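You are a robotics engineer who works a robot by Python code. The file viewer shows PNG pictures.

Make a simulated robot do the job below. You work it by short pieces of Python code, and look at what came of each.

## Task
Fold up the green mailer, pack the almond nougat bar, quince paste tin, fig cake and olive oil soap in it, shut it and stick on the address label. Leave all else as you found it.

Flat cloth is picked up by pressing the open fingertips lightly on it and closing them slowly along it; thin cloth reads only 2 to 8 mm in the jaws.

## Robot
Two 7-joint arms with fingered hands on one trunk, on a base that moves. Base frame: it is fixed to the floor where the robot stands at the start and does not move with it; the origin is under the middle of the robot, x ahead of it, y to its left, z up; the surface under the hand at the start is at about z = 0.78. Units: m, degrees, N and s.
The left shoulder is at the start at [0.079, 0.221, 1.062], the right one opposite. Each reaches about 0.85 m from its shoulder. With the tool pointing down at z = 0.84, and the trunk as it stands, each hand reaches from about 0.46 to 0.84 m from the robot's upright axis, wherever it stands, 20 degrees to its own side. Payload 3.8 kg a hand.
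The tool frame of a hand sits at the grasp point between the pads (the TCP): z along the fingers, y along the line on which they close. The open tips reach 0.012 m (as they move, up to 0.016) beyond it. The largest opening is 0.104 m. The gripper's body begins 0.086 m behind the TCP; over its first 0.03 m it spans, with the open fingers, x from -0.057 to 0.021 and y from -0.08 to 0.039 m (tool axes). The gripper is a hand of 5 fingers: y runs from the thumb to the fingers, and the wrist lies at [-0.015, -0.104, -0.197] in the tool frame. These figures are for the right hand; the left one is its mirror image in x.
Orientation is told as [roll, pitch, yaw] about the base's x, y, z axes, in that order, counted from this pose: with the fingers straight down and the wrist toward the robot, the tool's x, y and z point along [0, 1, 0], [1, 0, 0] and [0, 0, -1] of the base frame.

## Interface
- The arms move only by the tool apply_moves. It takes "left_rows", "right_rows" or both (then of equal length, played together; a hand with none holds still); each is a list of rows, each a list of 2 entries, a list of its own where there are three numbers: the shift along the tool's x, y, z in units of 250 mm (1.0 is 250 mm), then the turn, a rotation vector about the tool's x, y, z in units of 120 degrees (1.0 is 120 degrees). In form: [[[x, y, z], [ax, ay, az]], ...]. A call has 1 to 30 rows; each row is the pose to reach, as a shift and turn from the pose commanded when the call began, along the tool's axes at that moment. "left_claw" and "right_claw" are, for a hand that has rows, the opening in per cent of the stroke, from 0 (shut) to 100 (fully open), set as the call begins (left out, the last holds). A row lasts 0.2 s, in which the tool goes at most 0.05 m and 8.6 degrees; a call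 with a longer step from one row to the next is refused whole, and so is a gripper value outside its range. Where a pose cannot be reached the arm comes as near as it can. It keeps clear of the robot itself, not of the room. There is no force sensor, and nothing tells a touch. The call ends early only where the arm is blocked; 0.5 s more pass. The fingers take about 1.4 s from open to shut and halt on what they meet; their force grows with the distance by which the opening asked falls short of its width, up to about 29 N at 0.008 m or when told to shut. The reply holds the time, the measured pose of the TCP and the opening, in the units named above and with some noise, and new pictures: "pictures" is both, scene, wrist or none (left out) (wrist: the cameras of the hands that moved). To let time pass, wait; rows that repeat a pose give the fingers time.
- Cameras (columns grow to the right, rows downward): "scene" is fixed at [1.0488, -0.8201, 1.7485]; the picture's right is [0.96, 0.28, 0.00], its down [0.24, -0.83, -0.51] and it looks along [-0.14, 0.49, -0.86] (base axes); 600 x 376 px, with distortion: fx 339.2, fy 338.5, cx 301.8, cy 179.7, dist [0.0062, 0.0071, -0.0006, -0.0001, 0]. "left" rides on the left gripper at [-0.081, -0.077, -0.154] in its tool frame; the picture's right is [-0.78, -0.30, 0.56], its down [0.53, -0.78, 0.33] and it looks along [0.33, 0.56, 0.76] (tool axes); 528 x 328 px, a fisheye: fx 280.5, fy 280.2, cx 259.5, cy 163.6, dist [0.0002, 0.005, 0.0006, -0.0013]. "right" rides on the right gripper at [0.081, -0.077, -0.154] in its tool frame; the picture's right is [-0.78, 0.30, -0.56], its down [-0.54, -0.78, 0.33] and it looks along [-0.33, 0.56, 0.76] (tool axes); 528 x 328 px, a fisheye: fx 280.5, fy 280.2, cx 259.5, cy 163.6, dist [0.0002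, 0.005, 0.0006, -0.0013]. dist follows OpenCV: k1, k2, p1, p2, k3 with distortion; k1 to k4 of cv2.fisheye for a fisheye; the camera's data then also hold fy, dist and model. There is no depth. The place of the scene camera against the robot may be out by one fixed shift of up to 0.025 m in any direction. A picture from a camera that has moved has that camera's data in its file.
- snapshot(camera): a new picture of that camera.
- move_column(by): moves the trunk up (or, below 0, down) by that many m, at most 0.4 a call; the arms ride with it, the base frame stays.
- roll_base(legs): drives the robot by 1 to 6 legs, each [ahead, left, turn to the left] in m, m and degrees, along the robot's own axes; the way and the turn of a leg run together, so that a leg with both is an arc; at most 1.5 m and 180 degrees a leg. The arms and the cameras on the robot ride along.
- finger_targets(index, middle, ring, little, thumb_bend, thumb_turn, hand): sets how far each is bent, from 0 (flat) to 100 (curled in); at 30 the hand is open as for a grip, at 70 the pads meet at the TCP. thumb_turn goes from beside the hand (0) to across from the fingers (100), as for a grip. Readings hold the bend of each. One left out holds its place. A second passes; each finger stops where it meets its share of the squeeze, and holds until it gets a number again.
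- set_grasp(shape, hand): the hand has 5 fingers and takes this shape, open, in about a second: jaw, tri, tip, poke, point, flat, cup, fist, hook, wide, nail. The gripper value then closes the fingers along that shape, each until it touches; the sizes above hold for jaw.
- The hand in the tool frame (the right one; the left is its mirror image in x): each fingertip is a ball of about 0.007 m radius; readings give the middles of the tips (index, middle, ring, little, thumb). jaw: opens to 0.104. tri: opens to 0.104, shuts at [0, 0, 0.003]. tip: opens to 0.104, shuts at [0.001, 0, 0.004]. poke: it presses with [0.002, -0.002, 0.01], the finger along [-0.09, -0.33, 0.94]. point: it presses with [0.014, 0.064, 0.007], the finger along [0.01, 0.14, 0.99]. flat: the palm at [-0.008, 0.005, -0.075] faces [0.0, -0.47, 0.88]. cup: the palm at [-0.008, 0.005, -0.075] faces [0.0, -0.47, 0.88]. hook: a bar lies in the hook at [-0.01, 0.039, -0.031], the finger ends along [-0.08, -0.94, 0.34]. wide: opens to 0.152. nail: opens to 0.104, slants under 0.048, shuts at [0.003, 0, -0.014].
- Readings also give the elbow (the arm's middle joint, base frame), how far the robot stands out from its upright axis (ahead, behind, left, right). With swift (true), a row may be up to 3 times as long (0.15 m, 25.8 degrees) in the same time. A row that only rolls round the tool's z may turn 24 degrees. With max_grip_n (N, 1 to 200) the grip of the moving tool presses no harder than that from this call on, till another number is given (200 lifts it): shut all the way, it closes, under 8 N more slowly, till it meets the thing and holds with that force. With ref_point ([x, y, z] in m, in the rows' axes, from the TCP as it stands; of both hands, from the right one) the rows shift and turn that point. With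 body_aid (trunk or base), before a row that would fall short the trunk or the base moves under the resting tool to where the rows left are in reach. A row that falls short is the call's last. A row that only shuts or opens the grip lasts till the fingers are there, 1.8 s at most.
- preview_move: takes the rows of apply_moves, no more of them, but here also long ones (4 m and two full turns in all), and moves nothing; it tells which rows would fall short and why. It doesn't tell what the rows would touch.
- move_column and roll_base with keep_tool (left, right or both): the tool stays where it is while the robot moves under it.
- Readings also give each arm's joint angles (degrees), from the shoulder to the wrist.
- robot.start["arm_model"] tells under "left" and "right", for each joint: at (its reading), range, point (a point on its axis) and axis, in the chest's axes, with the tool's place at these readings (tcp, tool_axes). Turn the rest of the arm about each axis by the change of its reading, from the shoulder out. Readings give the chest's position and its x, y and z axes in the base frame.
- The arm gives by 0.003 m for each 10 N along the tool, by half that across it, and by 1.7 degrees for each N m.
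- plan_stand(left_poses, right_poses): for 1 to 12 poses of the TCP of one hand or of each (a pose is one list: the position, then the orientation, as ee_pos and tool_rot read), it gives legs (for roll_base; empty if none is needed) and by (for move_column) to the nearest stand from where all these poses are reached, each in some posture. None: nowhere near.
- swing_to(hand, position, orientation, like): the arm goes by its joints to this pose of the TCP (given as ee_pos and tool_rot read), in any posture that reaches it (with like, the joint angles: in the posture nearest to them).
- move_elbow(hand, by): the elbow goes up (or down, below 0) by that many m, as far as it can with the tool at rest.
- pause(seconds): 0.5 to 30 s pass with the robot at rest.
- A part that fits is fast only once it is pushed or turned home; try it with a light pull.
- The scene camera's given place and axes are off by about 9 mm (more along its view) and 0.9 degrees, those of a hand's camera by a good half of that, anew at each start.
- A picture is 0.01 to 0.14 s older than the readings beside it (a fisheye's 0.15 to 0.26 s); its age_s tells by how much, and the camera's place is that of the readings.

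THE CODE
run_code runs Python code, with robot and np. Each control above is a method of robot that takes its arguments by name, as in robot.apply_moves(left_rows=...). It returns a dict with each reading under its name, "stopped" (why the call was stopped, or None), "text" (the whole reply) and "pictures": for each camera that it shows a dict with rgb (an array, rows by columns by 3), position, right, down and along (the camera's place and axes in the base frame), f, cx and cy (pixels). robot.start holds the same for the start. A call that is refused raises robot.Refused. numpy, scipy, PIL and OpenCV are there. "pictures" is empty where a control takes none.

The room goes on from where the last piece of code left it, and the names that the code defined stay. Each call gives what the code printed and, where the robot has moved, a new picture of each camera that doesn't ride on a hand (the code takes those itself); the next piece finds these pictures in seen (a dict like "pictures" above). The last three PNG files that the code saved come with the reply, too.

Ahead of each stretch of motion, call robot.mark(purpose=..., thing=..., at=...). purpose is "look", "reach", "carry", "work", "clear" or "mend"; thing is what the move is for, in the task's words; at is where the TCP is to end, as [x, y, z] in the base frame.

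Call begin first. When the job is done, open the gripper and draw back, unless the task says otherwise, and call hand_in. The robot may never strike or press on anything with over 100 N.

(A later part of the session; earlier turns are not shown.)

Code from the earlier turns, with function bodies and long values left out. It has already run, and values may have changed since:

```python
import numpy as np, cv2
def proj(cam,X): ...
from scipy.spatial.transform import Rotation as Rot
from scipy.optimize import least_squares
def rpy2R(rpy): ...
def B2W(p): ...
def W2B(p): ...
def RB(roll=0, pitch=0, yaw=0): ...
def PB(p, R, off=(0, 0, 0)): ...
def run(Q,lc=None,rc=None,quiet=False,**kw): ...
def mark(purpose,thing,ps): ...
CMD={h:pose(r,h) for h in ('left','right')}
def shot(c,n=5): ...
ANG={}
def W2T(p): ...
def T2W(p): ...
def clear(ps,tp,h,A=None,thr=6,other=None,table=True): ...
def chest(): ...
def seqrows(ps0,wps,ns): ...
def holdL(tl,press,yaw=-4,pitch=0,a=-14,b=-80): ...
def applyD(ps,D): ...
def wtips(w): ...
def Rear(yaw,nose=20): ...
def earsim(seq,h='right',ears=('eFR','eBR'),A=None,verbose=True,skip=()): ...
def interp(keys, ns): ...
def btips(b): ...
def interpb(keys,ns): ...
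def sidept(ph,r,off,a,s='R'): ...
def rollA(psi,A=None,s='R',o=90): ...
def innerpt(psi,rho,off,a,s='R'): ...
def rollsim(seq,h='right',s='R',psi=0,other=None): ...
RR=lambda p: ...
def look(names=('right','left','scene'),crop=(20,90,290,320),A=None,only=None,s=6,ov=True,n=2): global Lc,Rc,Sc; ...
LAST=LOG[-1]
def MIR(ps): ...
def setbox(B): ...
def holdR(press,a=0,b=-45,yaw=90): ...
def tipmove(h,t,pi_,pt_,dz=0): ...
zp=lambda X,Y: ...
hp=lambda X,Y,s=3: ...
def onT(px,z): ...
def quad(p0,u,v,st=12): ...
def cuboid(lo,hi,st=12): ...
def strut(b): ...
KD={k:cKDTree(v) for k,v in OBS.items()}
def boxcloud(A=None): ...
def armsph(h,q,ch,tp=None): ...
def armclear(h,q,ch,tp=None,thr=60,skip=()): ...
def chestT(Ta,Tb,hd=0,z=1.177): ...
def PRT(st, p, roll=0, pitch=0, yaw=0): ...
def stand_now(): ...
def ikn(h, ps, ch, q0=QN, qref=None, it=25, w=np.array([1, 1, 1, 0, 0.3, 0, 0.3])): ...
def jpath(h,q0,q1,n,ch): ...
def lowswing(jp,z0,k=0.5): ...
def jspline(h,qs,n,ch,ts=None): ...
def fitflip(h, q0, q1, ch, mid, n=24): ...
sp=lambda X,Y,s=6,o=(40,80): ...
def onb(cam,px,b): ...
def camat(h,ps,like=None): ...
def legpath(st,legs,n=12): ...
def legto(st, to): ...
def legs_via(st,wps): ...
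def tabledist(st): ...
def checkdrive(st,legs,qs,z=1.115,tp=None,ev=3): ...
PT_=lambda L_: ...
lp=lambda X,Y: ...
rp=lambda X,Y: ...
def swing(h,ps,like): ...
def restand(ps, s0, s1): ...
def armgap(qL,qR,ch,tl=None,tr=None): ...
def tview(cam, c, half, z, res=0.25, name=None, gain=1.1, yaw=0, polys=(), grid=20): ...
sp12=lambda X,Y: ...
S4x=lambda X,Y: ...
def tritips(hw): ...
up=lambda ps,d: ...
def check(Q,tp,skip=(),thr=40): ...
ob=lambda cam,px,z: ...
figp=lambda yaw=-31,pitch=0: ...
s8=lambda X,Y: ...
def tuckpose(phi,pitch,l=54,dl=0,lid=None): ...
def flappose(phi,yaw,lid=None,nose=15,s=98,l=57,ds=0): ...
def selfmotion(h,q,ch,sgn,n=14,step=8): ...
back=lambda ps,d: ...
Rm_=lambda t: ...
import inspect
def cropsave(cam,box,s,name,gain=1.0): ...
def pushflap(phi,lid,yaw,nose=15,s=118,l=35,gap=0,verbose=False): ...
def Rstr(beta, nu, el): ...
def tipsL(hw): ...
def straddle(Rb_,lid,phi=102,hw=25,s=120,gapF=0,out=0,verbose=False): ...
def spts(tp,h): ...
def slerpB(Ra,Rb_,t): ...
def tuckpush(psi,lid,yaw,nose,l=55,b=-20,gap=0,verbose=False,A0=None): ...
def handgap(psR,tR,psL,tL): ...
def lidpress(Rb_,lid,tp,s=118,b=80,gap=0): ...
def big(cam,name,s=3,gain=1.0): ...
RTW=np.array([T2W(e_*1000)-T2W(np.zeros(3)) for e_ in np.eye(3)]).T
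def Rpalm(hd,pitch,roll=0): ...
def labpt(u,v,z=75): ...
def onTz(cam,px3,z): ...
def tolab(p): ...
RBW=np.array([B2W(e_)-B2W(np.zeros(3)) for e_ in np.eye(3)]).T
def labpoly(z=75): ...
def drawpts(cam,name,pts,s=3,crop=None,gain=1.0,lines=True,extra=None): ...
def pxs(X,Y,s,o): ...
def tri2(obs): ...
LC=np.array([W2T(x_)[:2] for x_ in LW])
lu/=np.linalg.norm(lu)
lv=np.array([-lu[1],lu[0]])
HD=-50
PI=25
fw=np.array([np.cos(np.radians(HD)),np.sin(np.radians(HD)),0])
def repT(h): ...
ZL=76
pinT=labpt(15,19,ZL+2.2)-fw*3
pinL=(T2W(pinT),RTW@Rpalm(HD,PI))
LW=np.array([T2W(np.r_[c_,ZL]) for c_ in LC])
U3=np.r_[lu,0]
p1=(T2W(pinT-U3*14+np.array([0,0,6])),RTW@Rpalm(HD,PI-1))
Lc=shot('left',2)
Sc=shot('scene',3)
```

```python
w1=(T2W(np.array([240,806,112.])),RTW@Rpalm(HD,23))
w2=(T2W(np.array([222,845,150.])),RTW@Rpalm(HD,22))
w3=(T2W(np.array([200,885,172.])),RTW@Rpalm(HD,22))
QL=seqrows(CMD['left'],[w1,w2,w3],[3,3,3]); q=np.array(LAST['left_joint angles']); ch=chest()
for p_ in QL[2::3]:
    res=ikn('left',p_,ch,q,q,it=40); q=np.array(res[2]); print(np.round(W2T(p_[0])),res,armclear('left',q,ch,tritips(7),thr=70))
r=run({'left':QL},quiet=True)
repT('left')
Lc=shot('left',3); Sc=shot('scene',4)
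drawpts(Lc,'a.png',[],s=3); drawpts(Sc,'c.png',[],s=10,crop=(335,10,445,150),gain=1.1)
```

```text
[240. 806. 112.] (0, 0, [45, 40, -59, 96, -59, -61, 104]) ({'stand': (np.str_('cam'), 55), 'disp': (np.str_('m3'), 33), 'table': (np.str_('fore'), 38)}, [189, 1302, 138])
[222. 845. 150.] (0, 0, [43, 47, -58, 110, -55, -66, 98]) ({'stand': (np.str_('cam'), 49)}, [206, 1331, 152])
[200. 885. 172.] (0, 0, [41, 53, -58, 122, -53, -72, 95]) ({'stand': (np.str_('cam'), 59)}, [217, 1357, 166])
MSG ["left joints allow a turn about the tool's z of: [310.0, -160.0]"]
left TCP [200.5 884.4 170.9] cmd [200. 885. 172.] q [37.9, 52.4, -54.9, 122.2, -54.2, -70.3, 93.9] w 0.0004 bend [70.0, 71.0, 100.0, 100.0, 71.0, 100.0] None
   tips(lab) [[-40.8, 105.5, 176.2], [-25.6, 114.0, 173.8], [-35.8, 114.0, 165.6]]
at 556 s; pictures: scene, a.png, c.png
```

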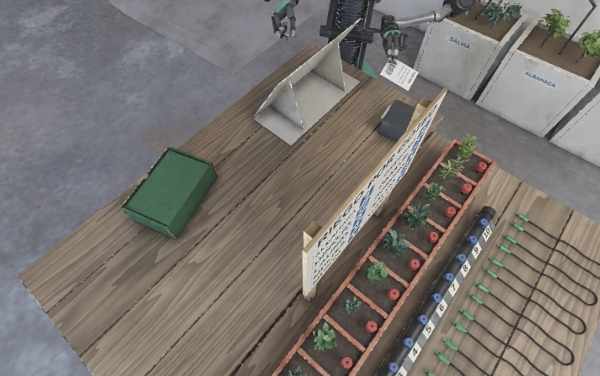

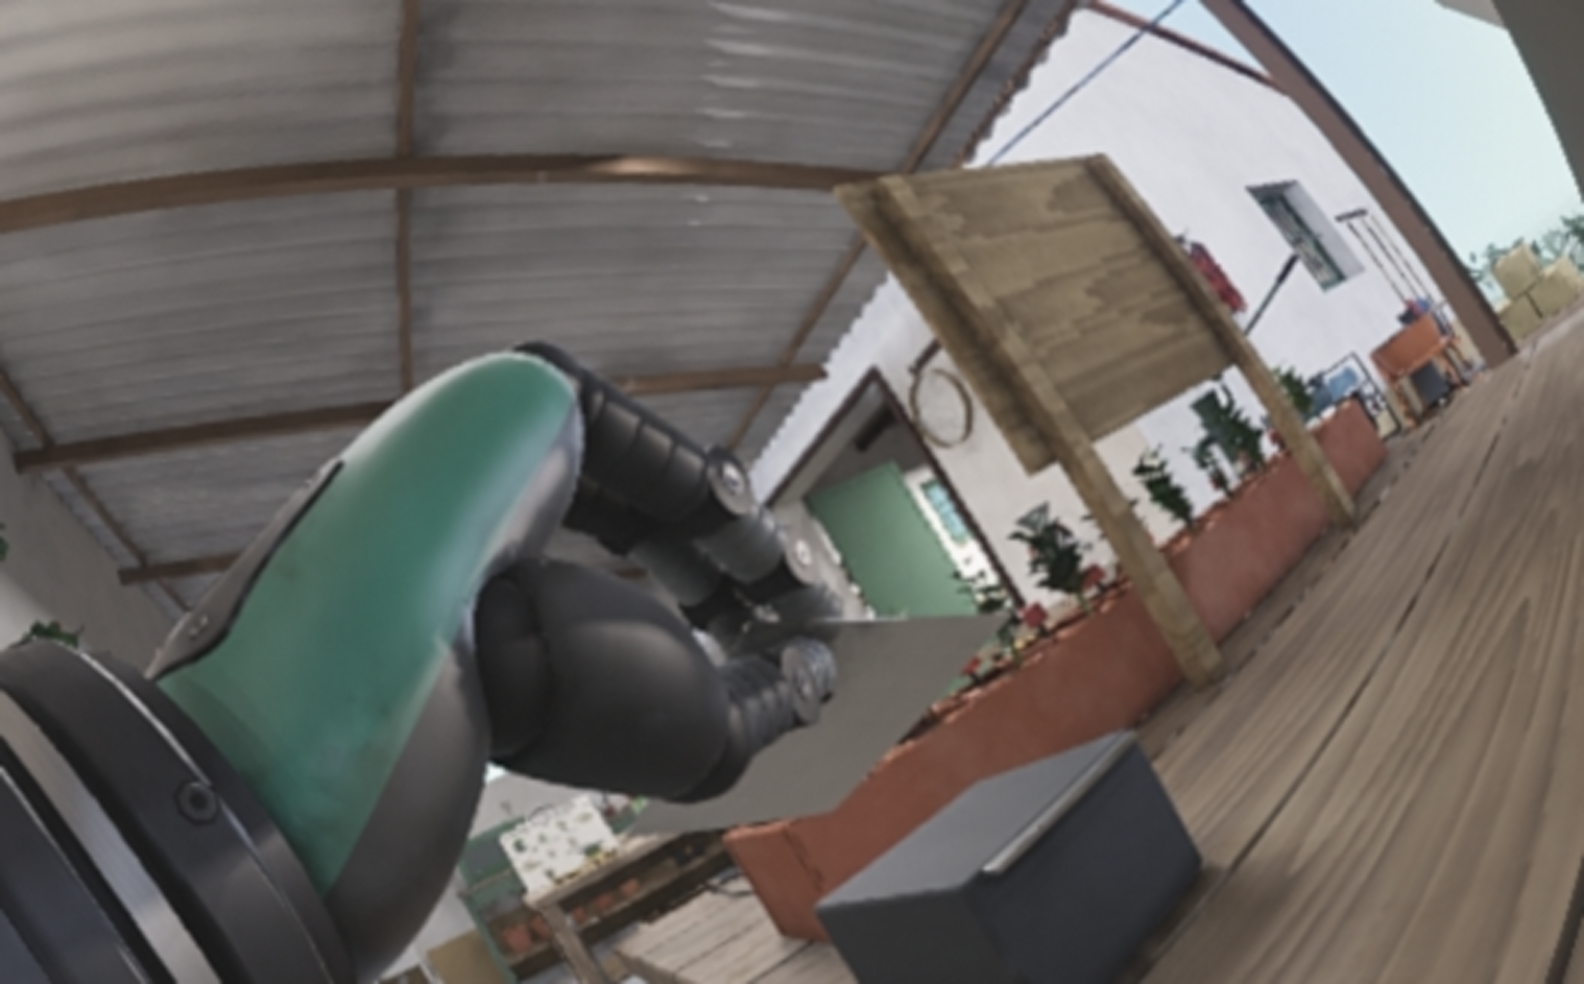

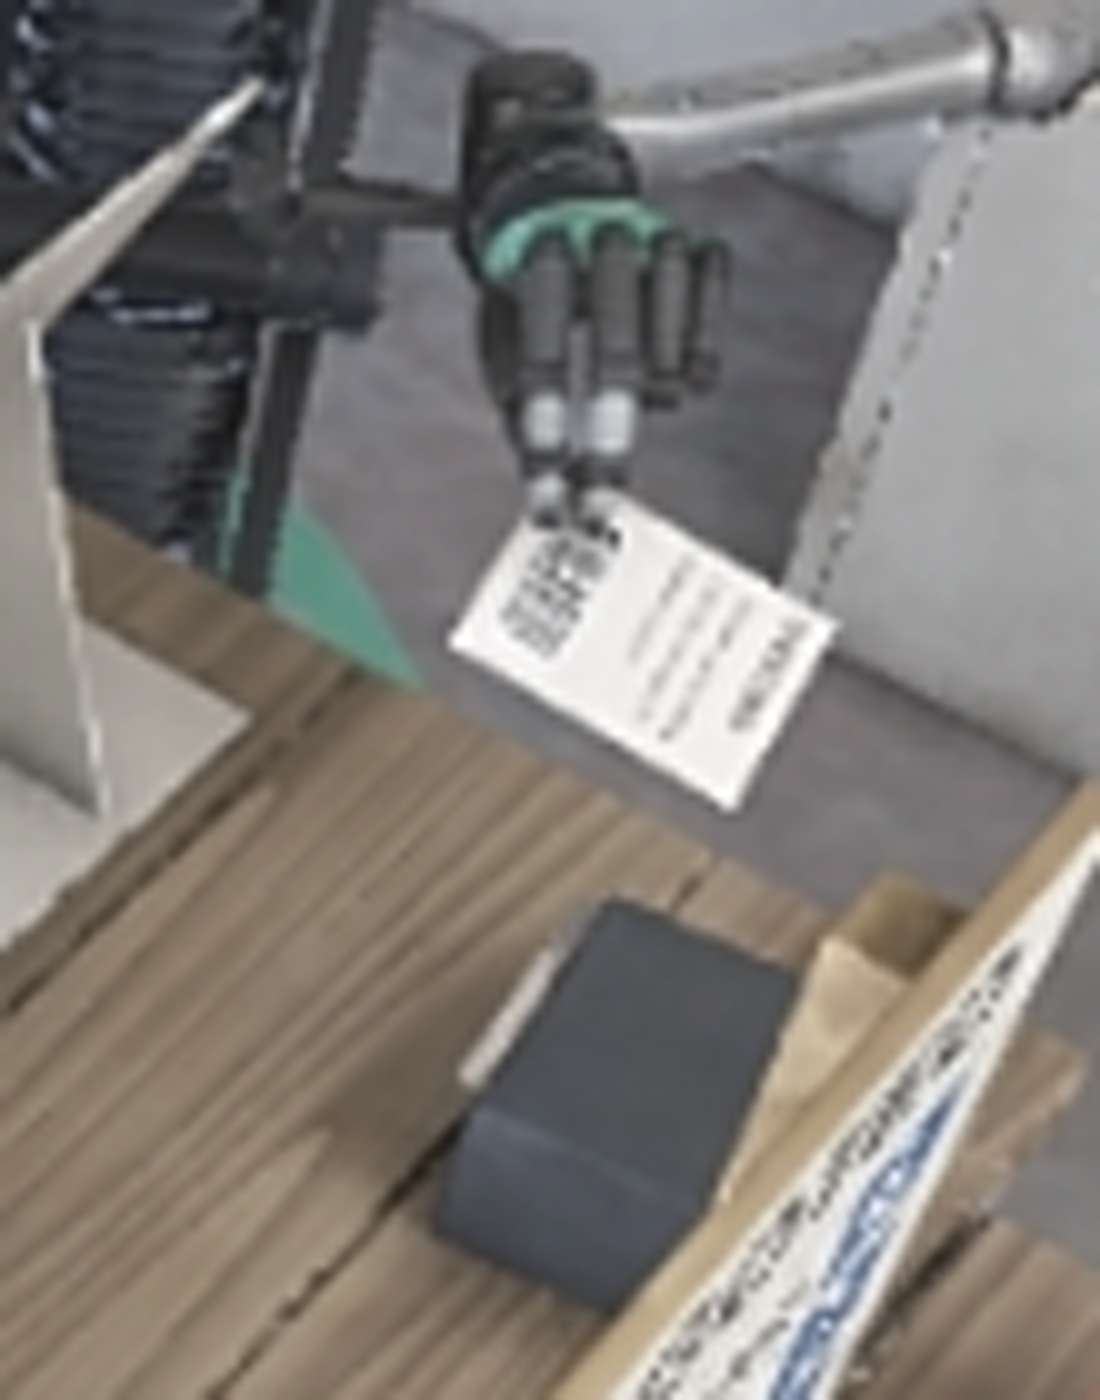

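```python
Lhold=Lc
drawpts(Lc,'a.png',[],s=10,crop=(195,185,350,295),gain=1.8)
LAB=np.array([[0,-38.1,0],[0,38.1,0],[116,38.1,0],[116,-38.1,0]])
def toolpose(h):
    return np.array(LAST[h+'_ee_pos']),rpy2R(*LAST[h+'_tool_rot']) if len(inspect.signature(rpy2R).parameters)==3 else rpy2R(LAST[h+'_tool_rot'])
tp_=toolpose('left'); print(np.round(tp_[1]-CMD['left'][1],3))
def fitlabel(obs,tp_,x0=None,wplane=2.0):
    # label pose in the tool frame; obs: (cam,corner index,px,weight)
    if x0 is None:
        Rl=(RTW@Rpalm(HD,22)).T@RTW@Rpalm(HD,22)@Rpalm(HD,0).T@np.array([np.r_[lu,0],np.r_[lv,0],[0,0,1]]).T
        x0=np.r_[-Rl@np.array([15,19,0])+np.array([0,0,3]),Rot.from_matrix(Rl).as_rotvec()]
    def f(x):
        Rl=Rot.from_rotvec(x[3:]).as_matrix(); Pw=tp_[0]+((LAB@Rl.T+x[:3])@tp_[1].T)/1000
        e=[w_*(np.ravel(proj(c_,Pw[i]))-p_) for c_,i,p_,w_ in obs]
        e.append([wplane*((np.array([0,0,3])-x[:3])@Rl[:,2])])
        return np.concatenate(e)
    s_=least_squares(f,x0); Rl=Rot.from_rotvec(s_.x[3:]).as_matrix()
    print('res',np.round(s_.fun,1)); print('TCP in label',np.round(Rl.T@(-s_.x[:3]),1),'normal in tool',np.round(Rl[:,2],3),'u in tool',np.round(Rl[:,0],3))
    return s_.x
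so=np.array([1.3,0.8])
obs=[(Lc,0,hp(1008,616),1),(Lc,3,hp(835,810),1),(Lc,2,hp(617,832),1),(Lc,1,hp(750,621),0.5),(Sc,0,pxs(447,643,10,(335,10))-so,1),(Sc,3,pxs(735,812,10,(335,10))-so,1),(Sc,2,pxs(843,622,10,(335,10))-so,1)]
XL=fitlabel(obs,tp_)
def labW(x,ps): return ps[0]+((LAB@Rot.from_rotvec(x[3:]).as_matrix().T+x[:3])@ps[1].T)/1000
print(np.round([W2T(p_) for p_ in labW(XL,tp_)]))
drawpts(Lc,'b.png',[labW(XL,tp_)],s=10,crop=(195,185,350,295),gain=1.8)
```

```text
[[ 0.001 -0.002 -0.001]
 [-0.002 -0.002  0.   ]
 [ 0.002 -0.001 -0.002]]
res [ 1.5 -0.3 -1.8 -0.   0.9  0.3 -1.6  0.1  0.3  0.3 -0.1  0.1 -0.1  0.8 -0.2]
TCP in label [10.4 22.2 -0.4] normal in tool [0.025 0.995 0.096] u in tool [ 0.862 -0.07   0.502]
[[197. 827. 150.]
 [189. 897. 180.]
 [299. 922. 151.]
 [307. 852. 121.]]
at 556 s; pictures: a.png, b.png
```

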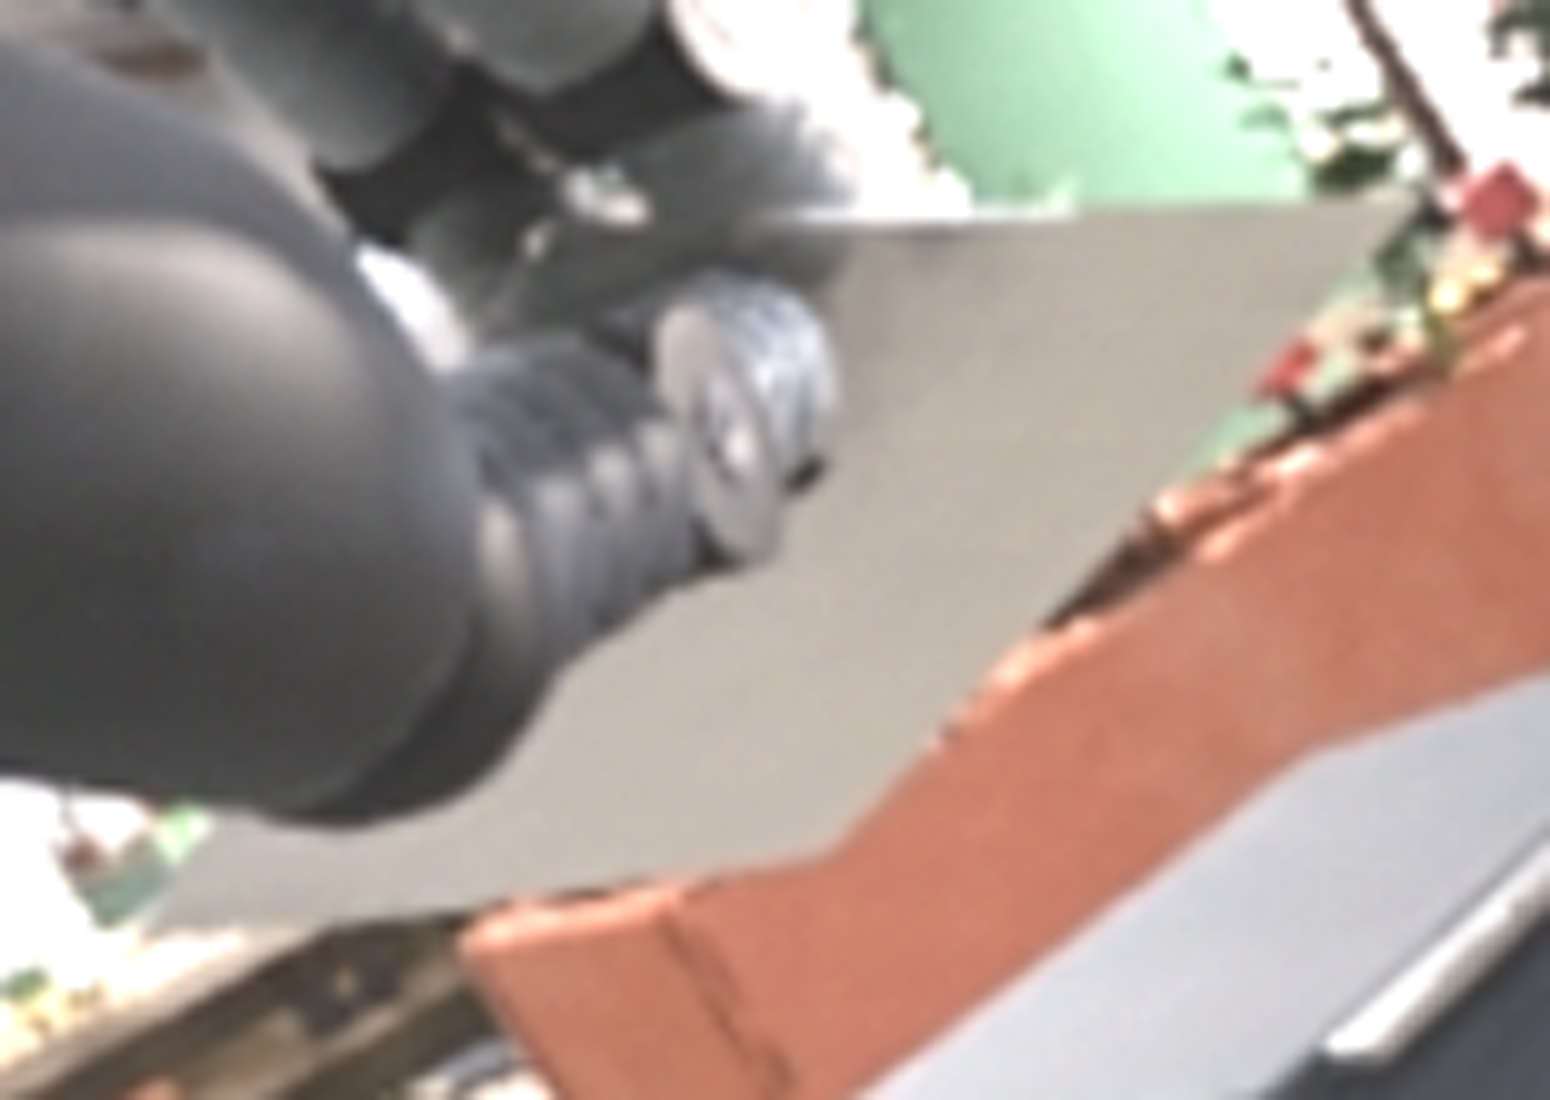

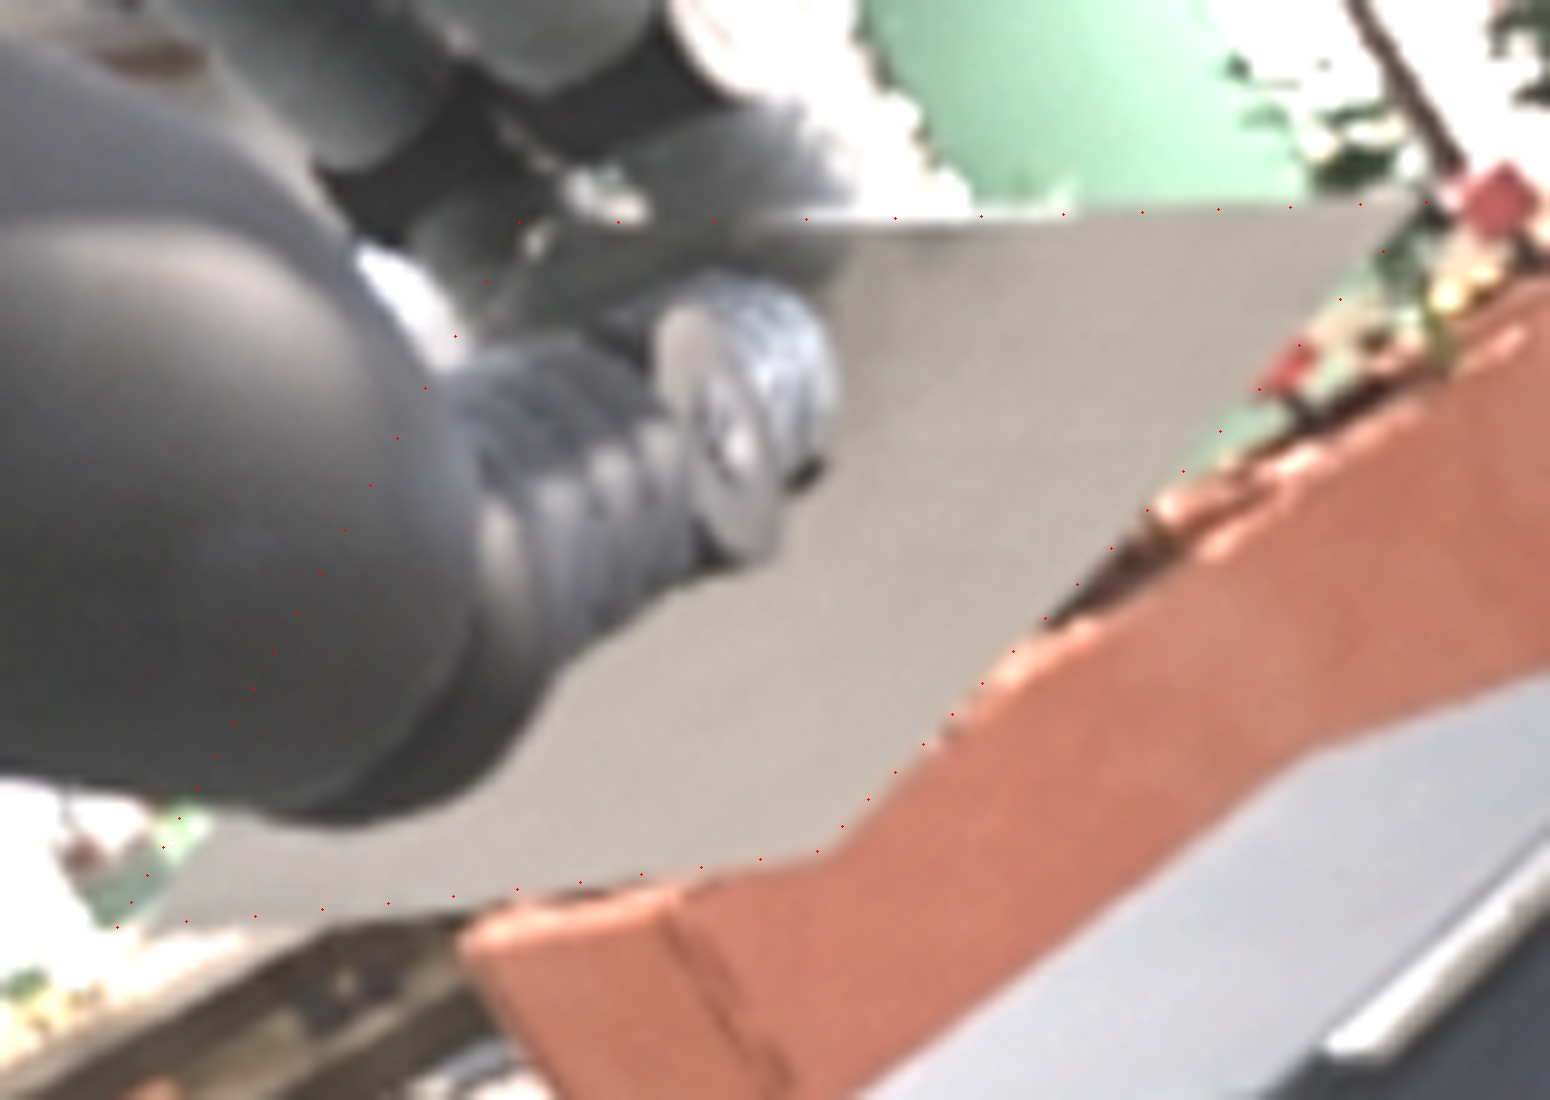

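```python
def lidz(a): return 85.3+1.5-(79.5-a)*np.tan(np.radians(ANG['lid']+ANG['B']-180))
print(lidz(58),lidz(-58))
TGT=np.array([1,-18.])
def placepose(x,tu,tv=0,h=0,tgt=TGT):
    # label tilted by tu about its far edge, tv about its right edge; far right corner h above the lid
    Rl=(Rot.from_euler('y',tu,degrees=True)*Rot.from_euler('x',tv,degrees=True)).as_matrix()
    corner=np.array([tgt[0]+58,tgt[1]-38.1,lidz(tgt[0]+58)+0.3+h])
    o=corner-Rl@LAB[3]
    Rx=Rot.from_rotvec(x[3:]).as_matrix(); Rt=Rl@Rx.T; p=o-Rt@x[:3]
    return (B2W(p/1000),RBW@Rt)
tpH=np.array(LAST['left_fingertips'])*1000; tpH[:,0]*=-1
for tu,tv in ((16,0),(20,0),(24,0),(28,0),(12,10),(14,10),(16,8),(18,6),(10,16),(12,14)):
    ps_=placepose(XL,tu,tv); c_=clear(ps_,tpH,'left',ANG,thr=40)
    k_=min(c_,key=c_.get); z_=RBW.T@ps_[1][:,2]
    print(tu,tv,np.round(W2B(ps_[0])*1000),'pitch',round(np.degrees(-np.arcsin(z_[2]))),k_,c_[k_],{k:v for k,v in c_.items() if 'table' in k or 'cam' in k or 'wrist' in k})
```

```text
86.23700268626247 83.1994357842368
16 0 [-43.   4. 115.] pitch 3 wrist-table -25 {'wrist-base': 24, 'wrist-F': -11, 'wrist-lid': 8, 'wrist-tuck': 3, 'wrist-eFL': -11, 'wrist-dL': 14, 'wrist-oL': -8, 'wrist-sL': 5, 'wrist-iL': -1, 'wrist-table': -25}
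20 0 [-40.   4. 122.] pitch 5 palm-oL -19 {'wrist-base': 35, 'wrist-F': -10, 'wrist-lid': 5, 'wrist-tuck': 5, 'wrist-eFL': -10, 'wrist-dL': 12, 'wrist-oL': -6, 'wrist-sL': 1, 'wrist-iL': 0, 'wrist-table': -6}
24 0 [-38.   4. 129.] pitch 7 palm-F -13 {'wrist-F': -11, 'wrist-lid': 5, 'wrist-tuck': 6, 'wrist-eFL': -10, 'wrist-dL': 11, 'wrist-oL': -5, 'wrist-sL': -1, 'wrist-iL': 1, 'wrist-table': 8}
28 0 [-34.   4. 136.] pitch 9 wrist-F -9 {'wrist-F': -9, 'wrist-lid': 7, 'wrist-tuck': 8, 'wrist-eFL': -8, 'wrist-dL': 13, 'wrist-oL': -5, 'wrist-sL': -1, 'wrist-iL': 1, 'wrist-table': 27}
12 10 [-42.   3. 118.] pitch 9 wrist-F -15 {'wrist-base': 39, 'wrist-F': -15, 'wrist-lid': 0, 'wrist-tuck': 3, 'wrist-eFL': -15, 'wrist-dL': 6, 'wrist-oL': -12, 'wrist-sL': -8, 'wrist-iL': -4, 'wrist-table': 1}
14 10 [-41.   3. 122.] pitch 10 wrist-F -15 {'wrist-F': -15, 'wrist-lid': 0, 'wrist-tuck': 3, 'wrist-eFL': -15, 'wrist-dL': 6, 'wrist-oL': -12, 'wrist-sL': -9, 'wrist-iL': -4, 'wrist-table': 8}
16 8 [-40.   4. 123.] pitch 9 wrist-F -15 {'wrist-F': -15, 'wrist-lid': 1, 'wrist-tuck': 3, 'wrist-eFL': -15, 'wrist-dL': 7, 'wrist-oL': -11, 'wrist-sL': -8, 'wrist-iL': -4, 'wrist-table': 7}
18 6 [-40.   4. 125.] pitch 9 wrist-F -14 {'wrist-F': -14, 'wrist-lid': 1, 'wrist-tuck': 4, 'wrist-eFL': -14, 'wrist-dL': 7, 'wrist-oL': -10, 'wrist-sL': -7, 'wrist-iL': -3, 'wrist-table': 6}
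10 16 [-42.   2. 121.] pitch 13 wrist-F -14 {'wrist-F': -14, 'wrist-lid': 1, 'wrist-tuck': 4, 'wrist-eFL': -13, 'wrist-dL': 6, 'wrist-oL': -12, 'wrist-sL': -9, 'wrist-iL': -4, 'wrist-table': 20}
12 14 [-41.   2. 122.] pitch 13 wrist-F -15 {'wrist-F': -15, 'wrist-lid': 1, 'wrist-tuck': 4, 'wrist-eFL': -13, 'wrist-dL': 6, 'wrist-oL': -12, 'wrist-sL': -9, 'wrist-iL': -4, 'wrist-table': 18}
at 556 s; pictures: none, as the robot has not moved
```

```python
def placepose(x,tu,mu,h=0,tgt=TGT,piv=1.0,verbose=False):
    # final label: tilted by tu about its far edge; hand pitched by mu more about its x axis. piv: share of mu by which the label has pivoted in the pinch
    Rf=Rot.from_euler('y',tu,degrees=True).as_matrix()
    Rx=Rot.from_rotvec(x[3:]).as_matrix()
    Rt=Rf@Rx.T@Rot.from_euler('x',mu,degrees=True).as_matrix()
    Rl=Rt@Rot.from_euler('x',-mu*piv,degrees=True).as_matrix()@Rx
    pin_t=np.array([0,0,3.]); pin_l=Rx.T@(pin_t-x[:3])
    corner=np.array([tgt[0]+58,tgt[1]-38.1,lidz(tgt[0]+58)+0.3+h])
    o=corner-Rl@LAB[3]; p=o+Rl@pin_l-Rt@pin_t
    if verbose: print('   label',np.round(LAB@Rl.T+o).tolist())
    return (B2W(p/1000),RBW@Rt)
for tu in (8,10,12,14,16):
  for mu in (15,20,25,30):
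    ps_=placepose(XL,tu,mu); c_=clear(ps_,tpH,'left',ANG,thr=40)
    k_=min(c_,key=c_.get); z_=RBW.T@ps_[1][:,2]; x_=RBW.T@ps_[1][:,0]
    print(tu,mu,np.round(W2B(ps_[0])*1000),'pitch',round(np.degrees(-np.arcsin(z_[2]))),'roll',round(np.degrees(np.arcsin(x_[2]))),'hd',round(np.degrees(np.arctan2(z_[1],z_[0]))),k_,c_[k_],{k:v for k,v in c_.items() if 'table' in k})
```

```text
8 15 [-46.   4. 102.] pitch 14 roll -5 hd -61 palm-oL -13 {'wrist-table': 1}
8 20 [-45.   4. 102.] pitch 18 roll -5 hd -61 wrist-F -8 {'wrist-table': 22}
8 25 [-45.   4. 102.] pitch 23 roll -5 hd -62 wrist-F -4 {}
8 30 [-45.   4. 102.] pitch 28 roll -5 hd -62 wrist-F 2 {}
10 15 [-45.   4. 105.] pitch 14 roll -7 hd -61 wrist-F -9 {'wrist-table': 11}
10 20 [-45.   4. 106.] pitch 19 roll -7 hd -62 wrist-F -7 {'wrist-table': 29}
10 25 [-45.   4. 106.] pitch 24 roll -7 hd -63 wrist-F -2 {}
10 30 [-45.   4. 106.] pitch 29 roll -7 hd -63 wrist-F 6 {}
12 15 [-44.   4. 109.] pitch 15 roll -9 hd -62 wrist-F -9 {'wrist-table': 18}
12 20 [-44.   4. 109.] pitch 20 roll -9 hd -62 wrist-F -6 {'wrist-table': 37}
12 25 [-44.   4. 109.] pitch 25 roll -9 hd -63 wrist-F 1 {}
12 30 [-44.   4. 110.] pitch 30 roll -9 hd -64 wrist-F 10 {}
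14 15 [-43.   4. 113.] pitch 16 roll -11 hd -62 wrist-F -8 {'wrist-table': 25}
14 20 [-43.   4. 113.] pitch 21 roll -11 hd -63 wrist-F -3 {}
14 25 [-43.   4. 113.] pitch 26 roll -11 hd -64 wrist-F 4 {}
14 30 [-43.   4. 113.] pitch 31 roll -11 hd -65 wrist-F 14 {}
16 15 [-42.   4. 116.] pitch 17 roll -12 hd -63 wrist-F -7 {'wrist-table': 32}
16 20 [-42.   4. 116.] pitch 22 roll -12 hd -64 wrist-F 0 {}
16 25 [-42.   4. 117.] pitch 27 roll -12 hd -65 wrist-F 8 {}
16 30 [-42.   4. 117.] pitch 32 roll -12 hd -67 wrist-F 18 {}
at 556 s; pictures: none, as the robot has not moved
```

```python
TU,MU=13,28
PF_=placepose(XL,TU,MU,verbose=True); P0_=placepose(XL,TU,MU,piv=0,verbose=True); PH_=placepose(XL,TU,MU,piv=0,h=25)
print([np.round(W2B(p_[0])*1000) for p_ in (PF_,P0_,PH_)], min(clear(PF_,tpH,'left',ANG,thr=40).items(),key=lambda kv:kv[1]))
tR_=np.array(LAST['right_fingertips'])*1000; print(np.round(tR_,1))
def presspose(a,b,z,yaw,nose,gap=0):
    Rw=Rear(yaw,nose); Rb_=RBW.T@Rw; tb=tritips(10)[[0,1,4]]@Rb_.T
    k=int(np.argmin(tb[:,2])); return PB(np.array([a,b,z+7+gap])-tb[k],Rw)
qL0=np.array(LAST['left_joint angles']);qR0=np.array(LAST['right_joint angles'])
for stn in ((-640,60,0),(-640,0,8),(-620,120,-5),(-660,-60,15)):
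    c_=chestT(*stn,1.115); print(stn,tabledist(stn))
    print('  L',ikn('left',PH_,c_,qL0,qL0,it=80),ikn('left',PF_,c_,qL0,qL0,it=80))
    for yw_,no_ in ((45,50),(60,55)):
        print('  R',yw_,no_,ikn('right',presspose(48,-18,88,yw_,no_),c_,qR0,qR0,it=80),ikn('right',presspose(-42,-42,85,yw_,no_),c_,qR0,qR0,it=80),handgap(presspose(48,-18,88,yw_,no_),tritips(10),PF_,tpH))
```

```text
label [[-54.0, -56.0, 113.0], [-54.0, 20.0, 113.0], [59.0, 20.0, 87.0], [59.0, -56.0, 87.0]]
   label [[-44.0, -63.0, 138.0], [-35.0, 6.0, 168.0], [69.0, 13.0, 116.0], [59.0, -56.0, 87.0]]
[array([-44.,   4., 111.]), array([-28.,  -8., 157.]), array([-28.,  -8., 182.])] ('wrist-F', 8)
[[  9.2  10.3   3.3]
 [ -9.3  10.5   3.9]
 [-25.   -7.4 -56.1]
 [-35.7  -8.6 -63.2]
 [ -0.3 -10.9   3.4]]
(-640, 60, 0) (181, 1570)
  L (0, 0, [46, 47, -54, 117, -37, -15, 100]) (0, 0, [35, 46, -53, 113, -76, -14, 131])
  R 45 50 (0, 0, [47, 11, -38, 99, 6, -74, 84]) (0, 0, [35, 23, -36, 121, 8, -79, 87]) (12, np.str_('t0'), np.str_('m2'))
  R 60 55 (0, 0, [50, 13, -36, 96, 21, -72, 65]) (0, 0, [39, 26, -33, 117, 24, -76, 70]) (22, np.str_('t0'), np.str_('m2'))
(-640, 0, 8) (180, 1631)
  L (0, 0, [48, 44, -54, 111, -40, -4, 105]) (0, 0, [50, 48, -67, 108, -102, -16, 166])
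  R 45 50 (0, 0, [46, 11, -37, 100, 1, -78, 90]) (0, 0, [34, 23, -37, 122, 2, -84, 94]) (12, np.str_('t0'), np.str_('m2'))
  R 60 55 (0, 0, [49, 15, -35, 98, 16, -74, 73]) (0, 0, [37, 27, -33, 120, 18, -79, 78]) (22, np.str_('t0'), np.str_('m2'))
(-620, 120, -5) (160, 1510)
  L (0, 0, [44, 45, -56, 122, -36, -26, 94]) (0, 0, [34, 44, -56, 118, -62, -24, 114])
  R 45 50 (0, 0, [45, 14, -37, 104, 12, -73, 80]) (0, 0, [33, 28, -33, 124, 15, -76, 84]) (12, np.str_('t0'), np.str_('m2'))
  R 60 55 (0, 0, [48, 16, -35, 99, 27, -71, 61]) (0, 0, [37, 30, -30, 120, 31, -73, 65]) (22, np.str_('t0'), np.str_('m2'))
(-660, -60, 15) (195, 1695)
  L (0, 0, [52, 37, -51, 99, -42, 10, 107]) (0, 0, [39, 34, -44, 96, -34, 16, 88])
  R 45 50 (0, 0, [48, 10, -36, 95, -2, -78, 94]) (0, 0, [37, 20, -37, 118, -2, -86, 97]) (12, np.str_('t0'), np.str_('m2'))
  R 60 55 (0, 0, [51, 13, -34, 94, 12, -75, 76]) (0, 0, [39, 24, -33, 117, 13, -81, 82]) (22, np.str_('t0'), np.str_('m2'))
at 556 s; pictures: none, as the robot has not moved
```

```python
def presspose2(a,b,z,Rw,gap=0,k=None):
    Rb_=RBW.T@Rw; tb=tritips(10)[[0,1,4]]@Rb_.T
    if k is None: k=int(np.argmin(tb[:,2]))
    return PB(np.array([a,b,z+7+gap])-tb[k],Rw)
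for stn in ((-620,200,-12),(-600,280,-20),(-600,350,-26)):
    c_=chestT(*stn,1.115); print(stn,tabledist(stn))
    rL=ikn('left',PF_,c_,qL0,qL0,it=80)
    print('  L',ikn('left',PH_,c_,qL0,qL0,it=80),rL,armclear('left',np.array(rL[2]),c_,tpH,thr=60))
    for nm_,Rw in (('rear45/62',Rear(45,62)),('rear55/68',Rear(55,68)),('RB20,-10,0',RB(20,-10,0)),('RB25,-15,-15',RB(25,-15,-15))):
        rR=ikn('right',presspose2(48,-18,88,Rw),c_,qR0,qR0,it=80)
        print('  R',nm_,rR,ikn('right',presspose2(-42,-42,85,Rw),c_,qR0,qR0,it=80),handgap(presspose2(48,-18,88,Rw),tritips(10),PF_,tpH),armgap(np.array(rL[2]),np.array(rR[2]),c_))
```

```text
(-620, 200, -12) (157, 1428)
  L (0, 0, [45, 38, -58, 120, -36, -36, 90]) (0, 0, [36, 38, -60, 116, -57, -33, 104]) ({'box': (np.str_('wrist'), 8)}, [-364, 535, 113])
  R rear45/62 (0, 0, [51, 11, -37, 96, 15, -80, 66]) (0, 0, [41, 25, -33, 116, 21, -84, 68]) (17, np.str_('t0'), np.str_('m2')) ('r3', 't0', -22)
  R rear55/68 (0, 0, [54, 10, -36, 93, 21, -81, 53]) (0, 0, [44, 25, -32, 114, 27, -85, 56]) (21, np.str_('t0'), np.str_('m2')) ('r3', 't0', -21)
  R RB20,-10,0 (0, 0, [53, 16, -32, 89, 47, -68, 15]) (0, 0, [42, 31, -27, 109, 53, -69, 18]) (22, np.str_('t0'), np.str_('m2')) ('m3', 't0', -14)
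  R RB25,-15,-15 (0, 0, [50, 18, -36, 94, 32, -59, 38]) (0, 0, [39, 34, -31, 113, 38, -60, 41]) (28, np.str_('t0'), np.str_('m2')) ('m3', 't0', -14)
(-600, 280, -20) (131, 1343)
  L (0, 0, [45, 33, -59, 119, -40, -47, 87]) (0, 0, [37, 33, -63, 115, -56, -45, 99]) ({'box': (np.str_('wrist'), 9)}, [-300, 552, 102])
  R rear45/62 (0, 0, [52, 11, -36, 94, 23, -77, 58]) (0, 0, [42, 26, -31, 113, 30, -79, 59]) (17, np.str_('t0'), np.str_('m2')) ('r3', 't0', -20)
  R rear55/68 (0, 0, [55, 10, -35, 90, 28, -78, 44]) (0, 0, [45, 25, -30, 109, 35, -81, 46]) (21, np.str_('t0'), np.str_('m2')) ('r3', 't0', -22)
  R RB20,-10,0 (0, 0, [55, 13, -30, 83, 53, -70, 3]) (0, 0, [44, 27, -24, 101, 60, -72, 4]) (22, np.str_('t0'), np.str_('m2')) ('m3', 't0', -15)
  R RB25,-15,-15 (0, 0, [52, 17, -34, 89, 42, -58, 25]) (0, 0, [41, 32, -29, 106, 49, -59, 27]) (28, np.str_('t0'), np.str_('m2')) ('m3', 't0', -10)
(-600, 350, -26) (124, 1268)
  L (0, 0, [48, 27, -60, 113, -41, -51, 87]) (0, 0, [40, 27, -63, 108, -56, -50, 97]) ({'box': (np.str_('wrist'), 6), 'table': (np.str_('fore'), 60)}, [-269, 556, 98])
  R rear45/62 (0, 0, [56, 10, -34, 85, 29, -72, 48]) (0, 0, [47, 24, -29, 102, 37, -75, 48]) (17, np.str_('t0'), np.str_('m2')) ('m2', 't0', -23)
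  R rear55/68 (0, 0, [59, 8, -33, 80, 33, -75, 34]) (0, 0, [50, 23, -29, 99, 40, -78, 35]) (21, np.str_('t0'), np.str_('m2')) ('m3', 't0', -21)
  R RB20,-10,0 (0, 0, [61, 8, -26, 70, 57, -72, -10]) (0, 0, [50, 22, -22, 88, 64, -76, -9]) (22, np.str_('t0'), np.str_('m2')) ('i3', 't0', -16)
  R RB25,-15,-15 (0, 0, [57, 12, -31, 77, 50, -58, 11]) (0, 0, [47, 26, -26, 94, 57, -61, 11]) (28, np.str_('t0'), np.str_('m2')) ('m3', 't0', -12)
at 556 s; pictures: none, as the robot has not moved
```

```python
s_now=stand_now(); STP=(-635,275,-18)
labT=np.array([W2T(p_) for p_ in labW(XL,tp_)])
def rot2(d): d=np.radians(d); return np.array([[np.cos(d),-np.sin(d)],[np.sin(d),np.cos(d)]])
labR=np.c_[(labT[:,:2]-np.array(s_now[:2]))@rot2(s_now[2]),labT[:,2]]
labR=np.vstack([labR,(labR+np.roll(labR,1,0))/2])
def checkdrive2(st,legs,qs,tps):
    out=[]
    path=legpath(st,legs)
    for s_ in path:
        c_=chestT(*s_,1.115); X=np.c_[labR[:,:2]@rot2(s_[2]).T+np.array(s_[:2]),labR[:,2]]
        dl={k_:round(KD[k_].query(X)[0].min()) for k_ in KD}; dl={k_:v_ for k_,v_ in dl.items() if v_<90}
        a_=[armclear(h_,qs[h_],c_,tps[h_],thr=75)[0] for h_ in qs]
        if dl or any(a_): print(np.round(s_),tabledist(s_),dl,a_)
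    print('min table/aisle',np.min([tabledist(s_) for s_ in path],0))
wps=[(-420,1450,-58),(-700,1250,-55),(-700,750,-50),STP]
legs=legs_via(s_now,wps); print(np.round(legs,3))
checkdrive2(s_now,legs,{'left':qL0,'right':qR0},{'left':tpH,'right':tritips(10)})
```

```text
[[-0.207 -0.07   4.1  ]
 [ 0.012 -0.344  3.   ]
 [ 0.397 -0.304  5.   ]
 [ 0.324 -0.362 32.   ]]
[-269. 1318.  -62.] (117, 265) {'disp': 54} [{'stand': (np.str_('cam'), 71)}, {}]
[-283. 1331.  -61.] (132, 252) {'disp': 65} [{}, {}]
[-296. 1343.  -61.] (147, 240) {'disp': 78} [{}, {}]
[-467. 1418.  -58.] (285, 169) {'stand': 89} [{}, {}]
[-491. 1401.  -57.] (282, 185) {'stand': 71} [{}, {}]
[-514. 1385.  -57.] (282, 202) {'stand': 55} [{}, {}]
[-538. 1368.  -57.] (283, 219) {'stand': 47} [{}, {}]
[-561. 1352.  -57.] (283, 236) {'stand': 45} [{}, {}]
[-585. 1335.  -56.] (286, 253) {'stand': 31} [{}, {}]
[-608. 1318.  -56.] (290, 270) {'stand': 31} [{}, {}]
[-631. 1301.  -56.] (294, 287) {'stand': 21} [{}, {}]
[-654. 1284.  -56.] (300, 304) {'stand': 12} [{}, {}]
[-677. 1267.  -55.] (307, 322) {'stand': 29} [{}, {}]
[-700. 1250.  -55.] (314, 339) {'stand': 47} [{}, {}]
[-702. 1208.  -55.] (293, 381) {'stand': 47} [{}, {}]
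[-703. 1167.  -54.] (271, 423) {'stand': 45} [{}, {}]
[-704. 1125.  -54.] (253, 465) {'stand': 44} [{}, {}]
[-705. 1083.  -53.] (236, 507) {'stand': 43} [{}, {}]
[-705. 1042.  -53.] (223, 549) {'stand': 41} [{}, {}]
[-705. 1000.  -53.] (210, 591) {'stand': 39} [{}, {}]
[-705.  958.  -52.] (203, 633) {'stand': 36} [{}, {}]
[-705.  917.  -52.] (196, 675) {'stand': 33} [{}, {}]
[-704.  875.  -51.] (195, 717) {'stand': 31} [{}, {}]
[-703.  833.  -51.] (194, 759) {'stand': 28} [{}, {}]
[-702.  792.  -50.] (193, 802) {'stand': 28} [{}, {}]
[-700.  750.  -50.] (192, 844) {'stand': 41} [{}, {}]
[-705.  710.  -47.] (200, 887) {'stand': 41} [{}, {}]
[-708.  669.  -45.] (207, 930) {'stand': 44} [{}, {}]
[-709.  629.  -42.] (212, 973) {'stand': 40} [{}, {}]
[-708.  589.  -39.] (214, 1017) {'stand': 39} [{}, {}]
[-705.  548.  -37.] (215, 1059) {'stand': 41} [{}, {}]
[-701.  508.  -34.] (215, 1102) {'stand': 47} [{}, {}]
[-694.  468.  -31.] (212, 1145) {'stand': 53} [{}, {}]
[-686.  428.  -29.] (207, 1187) {'stand': 61} [{}, {}]
[-676.  389.  -26.] (200, 1229) {'stand': 69, 'box': 83} [{}, {}]
[-664.  351.  -23.] (191, 1270) {'stand': 78, 'box': 77} [{}, {}]
[-650.  312.  -21.] (181, 1310) {'stand': 88, 'box': 76} [{}, {}]
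[-635.  275.  -18.] (167, 1350) {'box': 79} [{}, {}]
min table/aisle [117 136]
at 556 s; pictures: none, as the robot has not moved
```

```python
wps=[(-470,1450,-66),(-720,1250,-78),(-680,640,-66),STP]
legs=legs_via(s_now,wps); print(np.round(legs,3))
checkdrive2(s_now,legs,{'left':qL0,'right':qR0},{'left':tpH,'right':tritips(10)})
```

```text
[[ -0.223  -0.129  -3.9  ]
 [  0.113  -0.3   -12.   ]
 [  0.594  -0.151  12.   ]
 [  0.286  -0.248  48.   ]]
[-274. 1317.  -62.] (117, 265) {'disp': 51} [{'stand': (np.str_('cam'), 65)}, {}]
[-292. 1329.  -63.] (134, 254) {'disp': 57} [{'stand': (np.str_('cam'), 74)}, {}]
[-310. 1341.  -63.] (152, 242) {'disp': 68} [{'stand': (np.str_('i1'), 71)}, {}]
[-328. 1352.  -63.] (168, 230) {'stand': 85, 'disp': 84} [{'stand': (np.str_('i1'), 64)}, {}]
[-346. 1364.  -64.] (185, 218) {'stand': 76} [{'stand': (np.str_('i1'), 57)}, {}]
[-364. 1376.  -64.] (203, 205) {'stand': 69} [{'stand': (np.str_('i1'), 53)}, {}]
[-382. 1388.  -64.] (222, 193) {'stand': 57} [{'stand': (np.str_('i2'), 52)}, {}]
[-400. 1400.  -65.] (240, 180) {'stand': 40} [{'stand': (np.str_('i2'), 54)}, {}]
[-417. 1413.  -65.] (257, 168) {'stand': 28} [{'stand': (np.str_('i2'), 62)}, {}]
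[-435. 1425.  -65.] (276, 155) {'stand': 28} [{'stand': (np.str_('i3'), 72)}, {}]
[-453. 1437.  -66.] (295, 142) {'stand': 41} [{}, {}]
[-470. 1450.  -66.] (315, 129) {'stand': 58} [{}, {}]
[-489. 1431.  -67.] (306, 147) {'stand': 30} [{}, {}]
[-509. 1413.  -68.] (300, 165) {'stand': 26} [{}, {}]
[-528. 1395.  -69.] (294, 182) {'stand': 8} [{}, {}]
[-549. 1378.  -70.] (290, 199) {'stand': 21} [{}, {}]
[-569. 1360.  -71.] (286, 216) {'stand': 46} [{}, {}]
[-590. 1343.  -72.] (285, 233) {'stand': 72} [{}, {}]
[-695.  741.  -68.] (167, 837) {'box': 73} [{}, {}]
[-688.  690.  -67.] (161, 888) {'box': 39} [{}, {}]
[-680.  640.  -66.] (153, 939) {'box': 37} [{}, {}]
[-688.  609.  -62.] (165, 973) {'box': 37} [{}, {}]
[-694.  579.  -58.] (176, 1007) {'box': 36} [{}, {}]
[-698.  547.  -54.] (184, 1043) {'box': 35} [{}, {}]
[-700.  516.  -50.] (192, 1078) {'box': 33} [{}, {}]
[-699.  484.  -46.] (196, 1114) {'box': 33} [{}, {}]
[-696.  453.  -42.] (199, 1149) {'box': 33} [{}, {}]
[-691.  422.  -38.] (199, 1185) {'box': 45} [{}, {}]
[-684.  391.  -34.] (198, 1219) {'box': 48} [{}, {}]
[-675.  361.  -30.] (194, 1254) {'box': 55} [{}, {}]
[-664.  331.  -26.] (187, 1287) {'box': 62} [{}, {}]
[-650.  303.  -22.] (179, 1318) {'box': 66} [{}, {}]
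[-635.  275.  -18.] (167, 1350) {'box': 79} [{}, {}]
min table/aisle [117 129]
at 556 s; pictures: none, as the robot has not moved
```

```python
for wps in ([(-680,1260,-28),(-880,720,-18),STP],[(-700,1290,-30),(-900,700,-22),(-650,270,-18)]):
    legs=legs_via(s_now,wps); print(np.round(legs,3))
    checkdrive2(s_now,legs,{'left':qL0,'right':qR0},{'left':tpH,'right':tritips(10)})
Sc=shot('scene',2)
for pt_ in ((-1300,1300),(-1300,700),(-1300,300),(-1100,1600)):
    print(pt_,proj(Sc,T2W(np.array([*pt_,-778.]))))
```

```text
[[-0.271 -0.338 34.1  ]
 [ 0.027 -0.576 10.   ]
 [ 0.37  -0.348  0.   ]]
[-292. 1312.  -59.] (115, 273) {'disp': 67} [{}, {}]
[-808.  949.  -22.] (339, 672) {'stand': 84} [{}, {}]
[-824.  904.  -21.] (354, 718) {'stand': 70} [{}, {}]
[-839.  858.  -21.] (369, 764) {'stand': 74} [{}, {}]
[-853.  812.  -20.] (384, 811) {'stand': 87} [{}, {}]
[-839.  646.  -18.] (371, 979) {'stand': 77} [{}, {}]
[-819.  609.  -18.] (351, 1016) {'stand': 59} [{}, {}]
[-798.  572.  -18.] (331, 1053) {'stand': 42} [{}, {}]
[-778.  535.  -18.] (310, 1090) {'stand': 24} [{}, {}]
[-758.  498.  -18.] (290, 1127) {'stand': 7} [{}, {}]
[-737.  460.  -18.] (269, 1164) {'stand': 12} [{}, {}]
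[-717.  423.  -18.] (249, 1201) {'stand': 4} [{}, {}]
[-696.  386.  -18.] (229, 1238) {'stand': 16} [{}, {}]
[-676.  349.  -18.] (208, 1275) {'stand': 16} [{}, {}]
[-655.  312.  -18.] (188, 1312) {'stand': 56} [{}, {}]
[-635.  275.  -18.] (167, 1349) {'box': 79} [{}, {}]
min table/aisle [115 272]
[[-0.301 -0.335 32.1  ]
 [ 0.079 -0.618  8.   ]
 [ 0.382 -0.319  4.   ]]
[-293. 1314.  -59.] (118, 271) {'disp': 67} [{}, {}]
[-810.  998.  -26.] (344, 620) {'stand': 86} [{}, {}]
[-827.  949.  -25.] (355, 670) {'stand': 70} [{}, {}]
[-843.  900.  -25.] (368, 720) {'stand': 77} [{}, {}]
[-840.  591.  -21.] (370, 1031) {'stand': 76} [{}, {}]
[-820.  555.  -21.] (350, 1067) {'stand': 58} [{}, {}]
[-800.  519.  -20.] (330, 1104) {'stand': 41} [{}, {}]
[-779.  483.  -20.] (309, 1140) {'stand': 23} [{}, {}]
[-758.  447.  -20.] (289, 1176) {'stand': 7} [{}, {}]
[-737.  411.  -19.] (268, 1212) {'stand': 18} [{}, {}]
[-715.  376.  -19.] (247, 1248) {'stand': 23} [{}, {}]
[-694.  340.  -19.] (226, 1283) {'stand': 34} [{}, {}]
[-672.  305.  -18.] (204, 1319) {'stand': 63, 'box': 85} [{}, {}]
[-650.  270.  -18.] (182, 1355) {'box': 71} [{}, {}]
min table/aisle [118 264]
(-1300, 1300) [[229.21395865  45.37428345]]
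(-1300, 700) [[168.21545913  87.78367104]]
(-1300, 300) [[120.55621924 120.77823138]]
(-1100, 1600) [[273.93327178  37.1153255 ]]
at 556 s; pictures: none, as the robot has not moved
```

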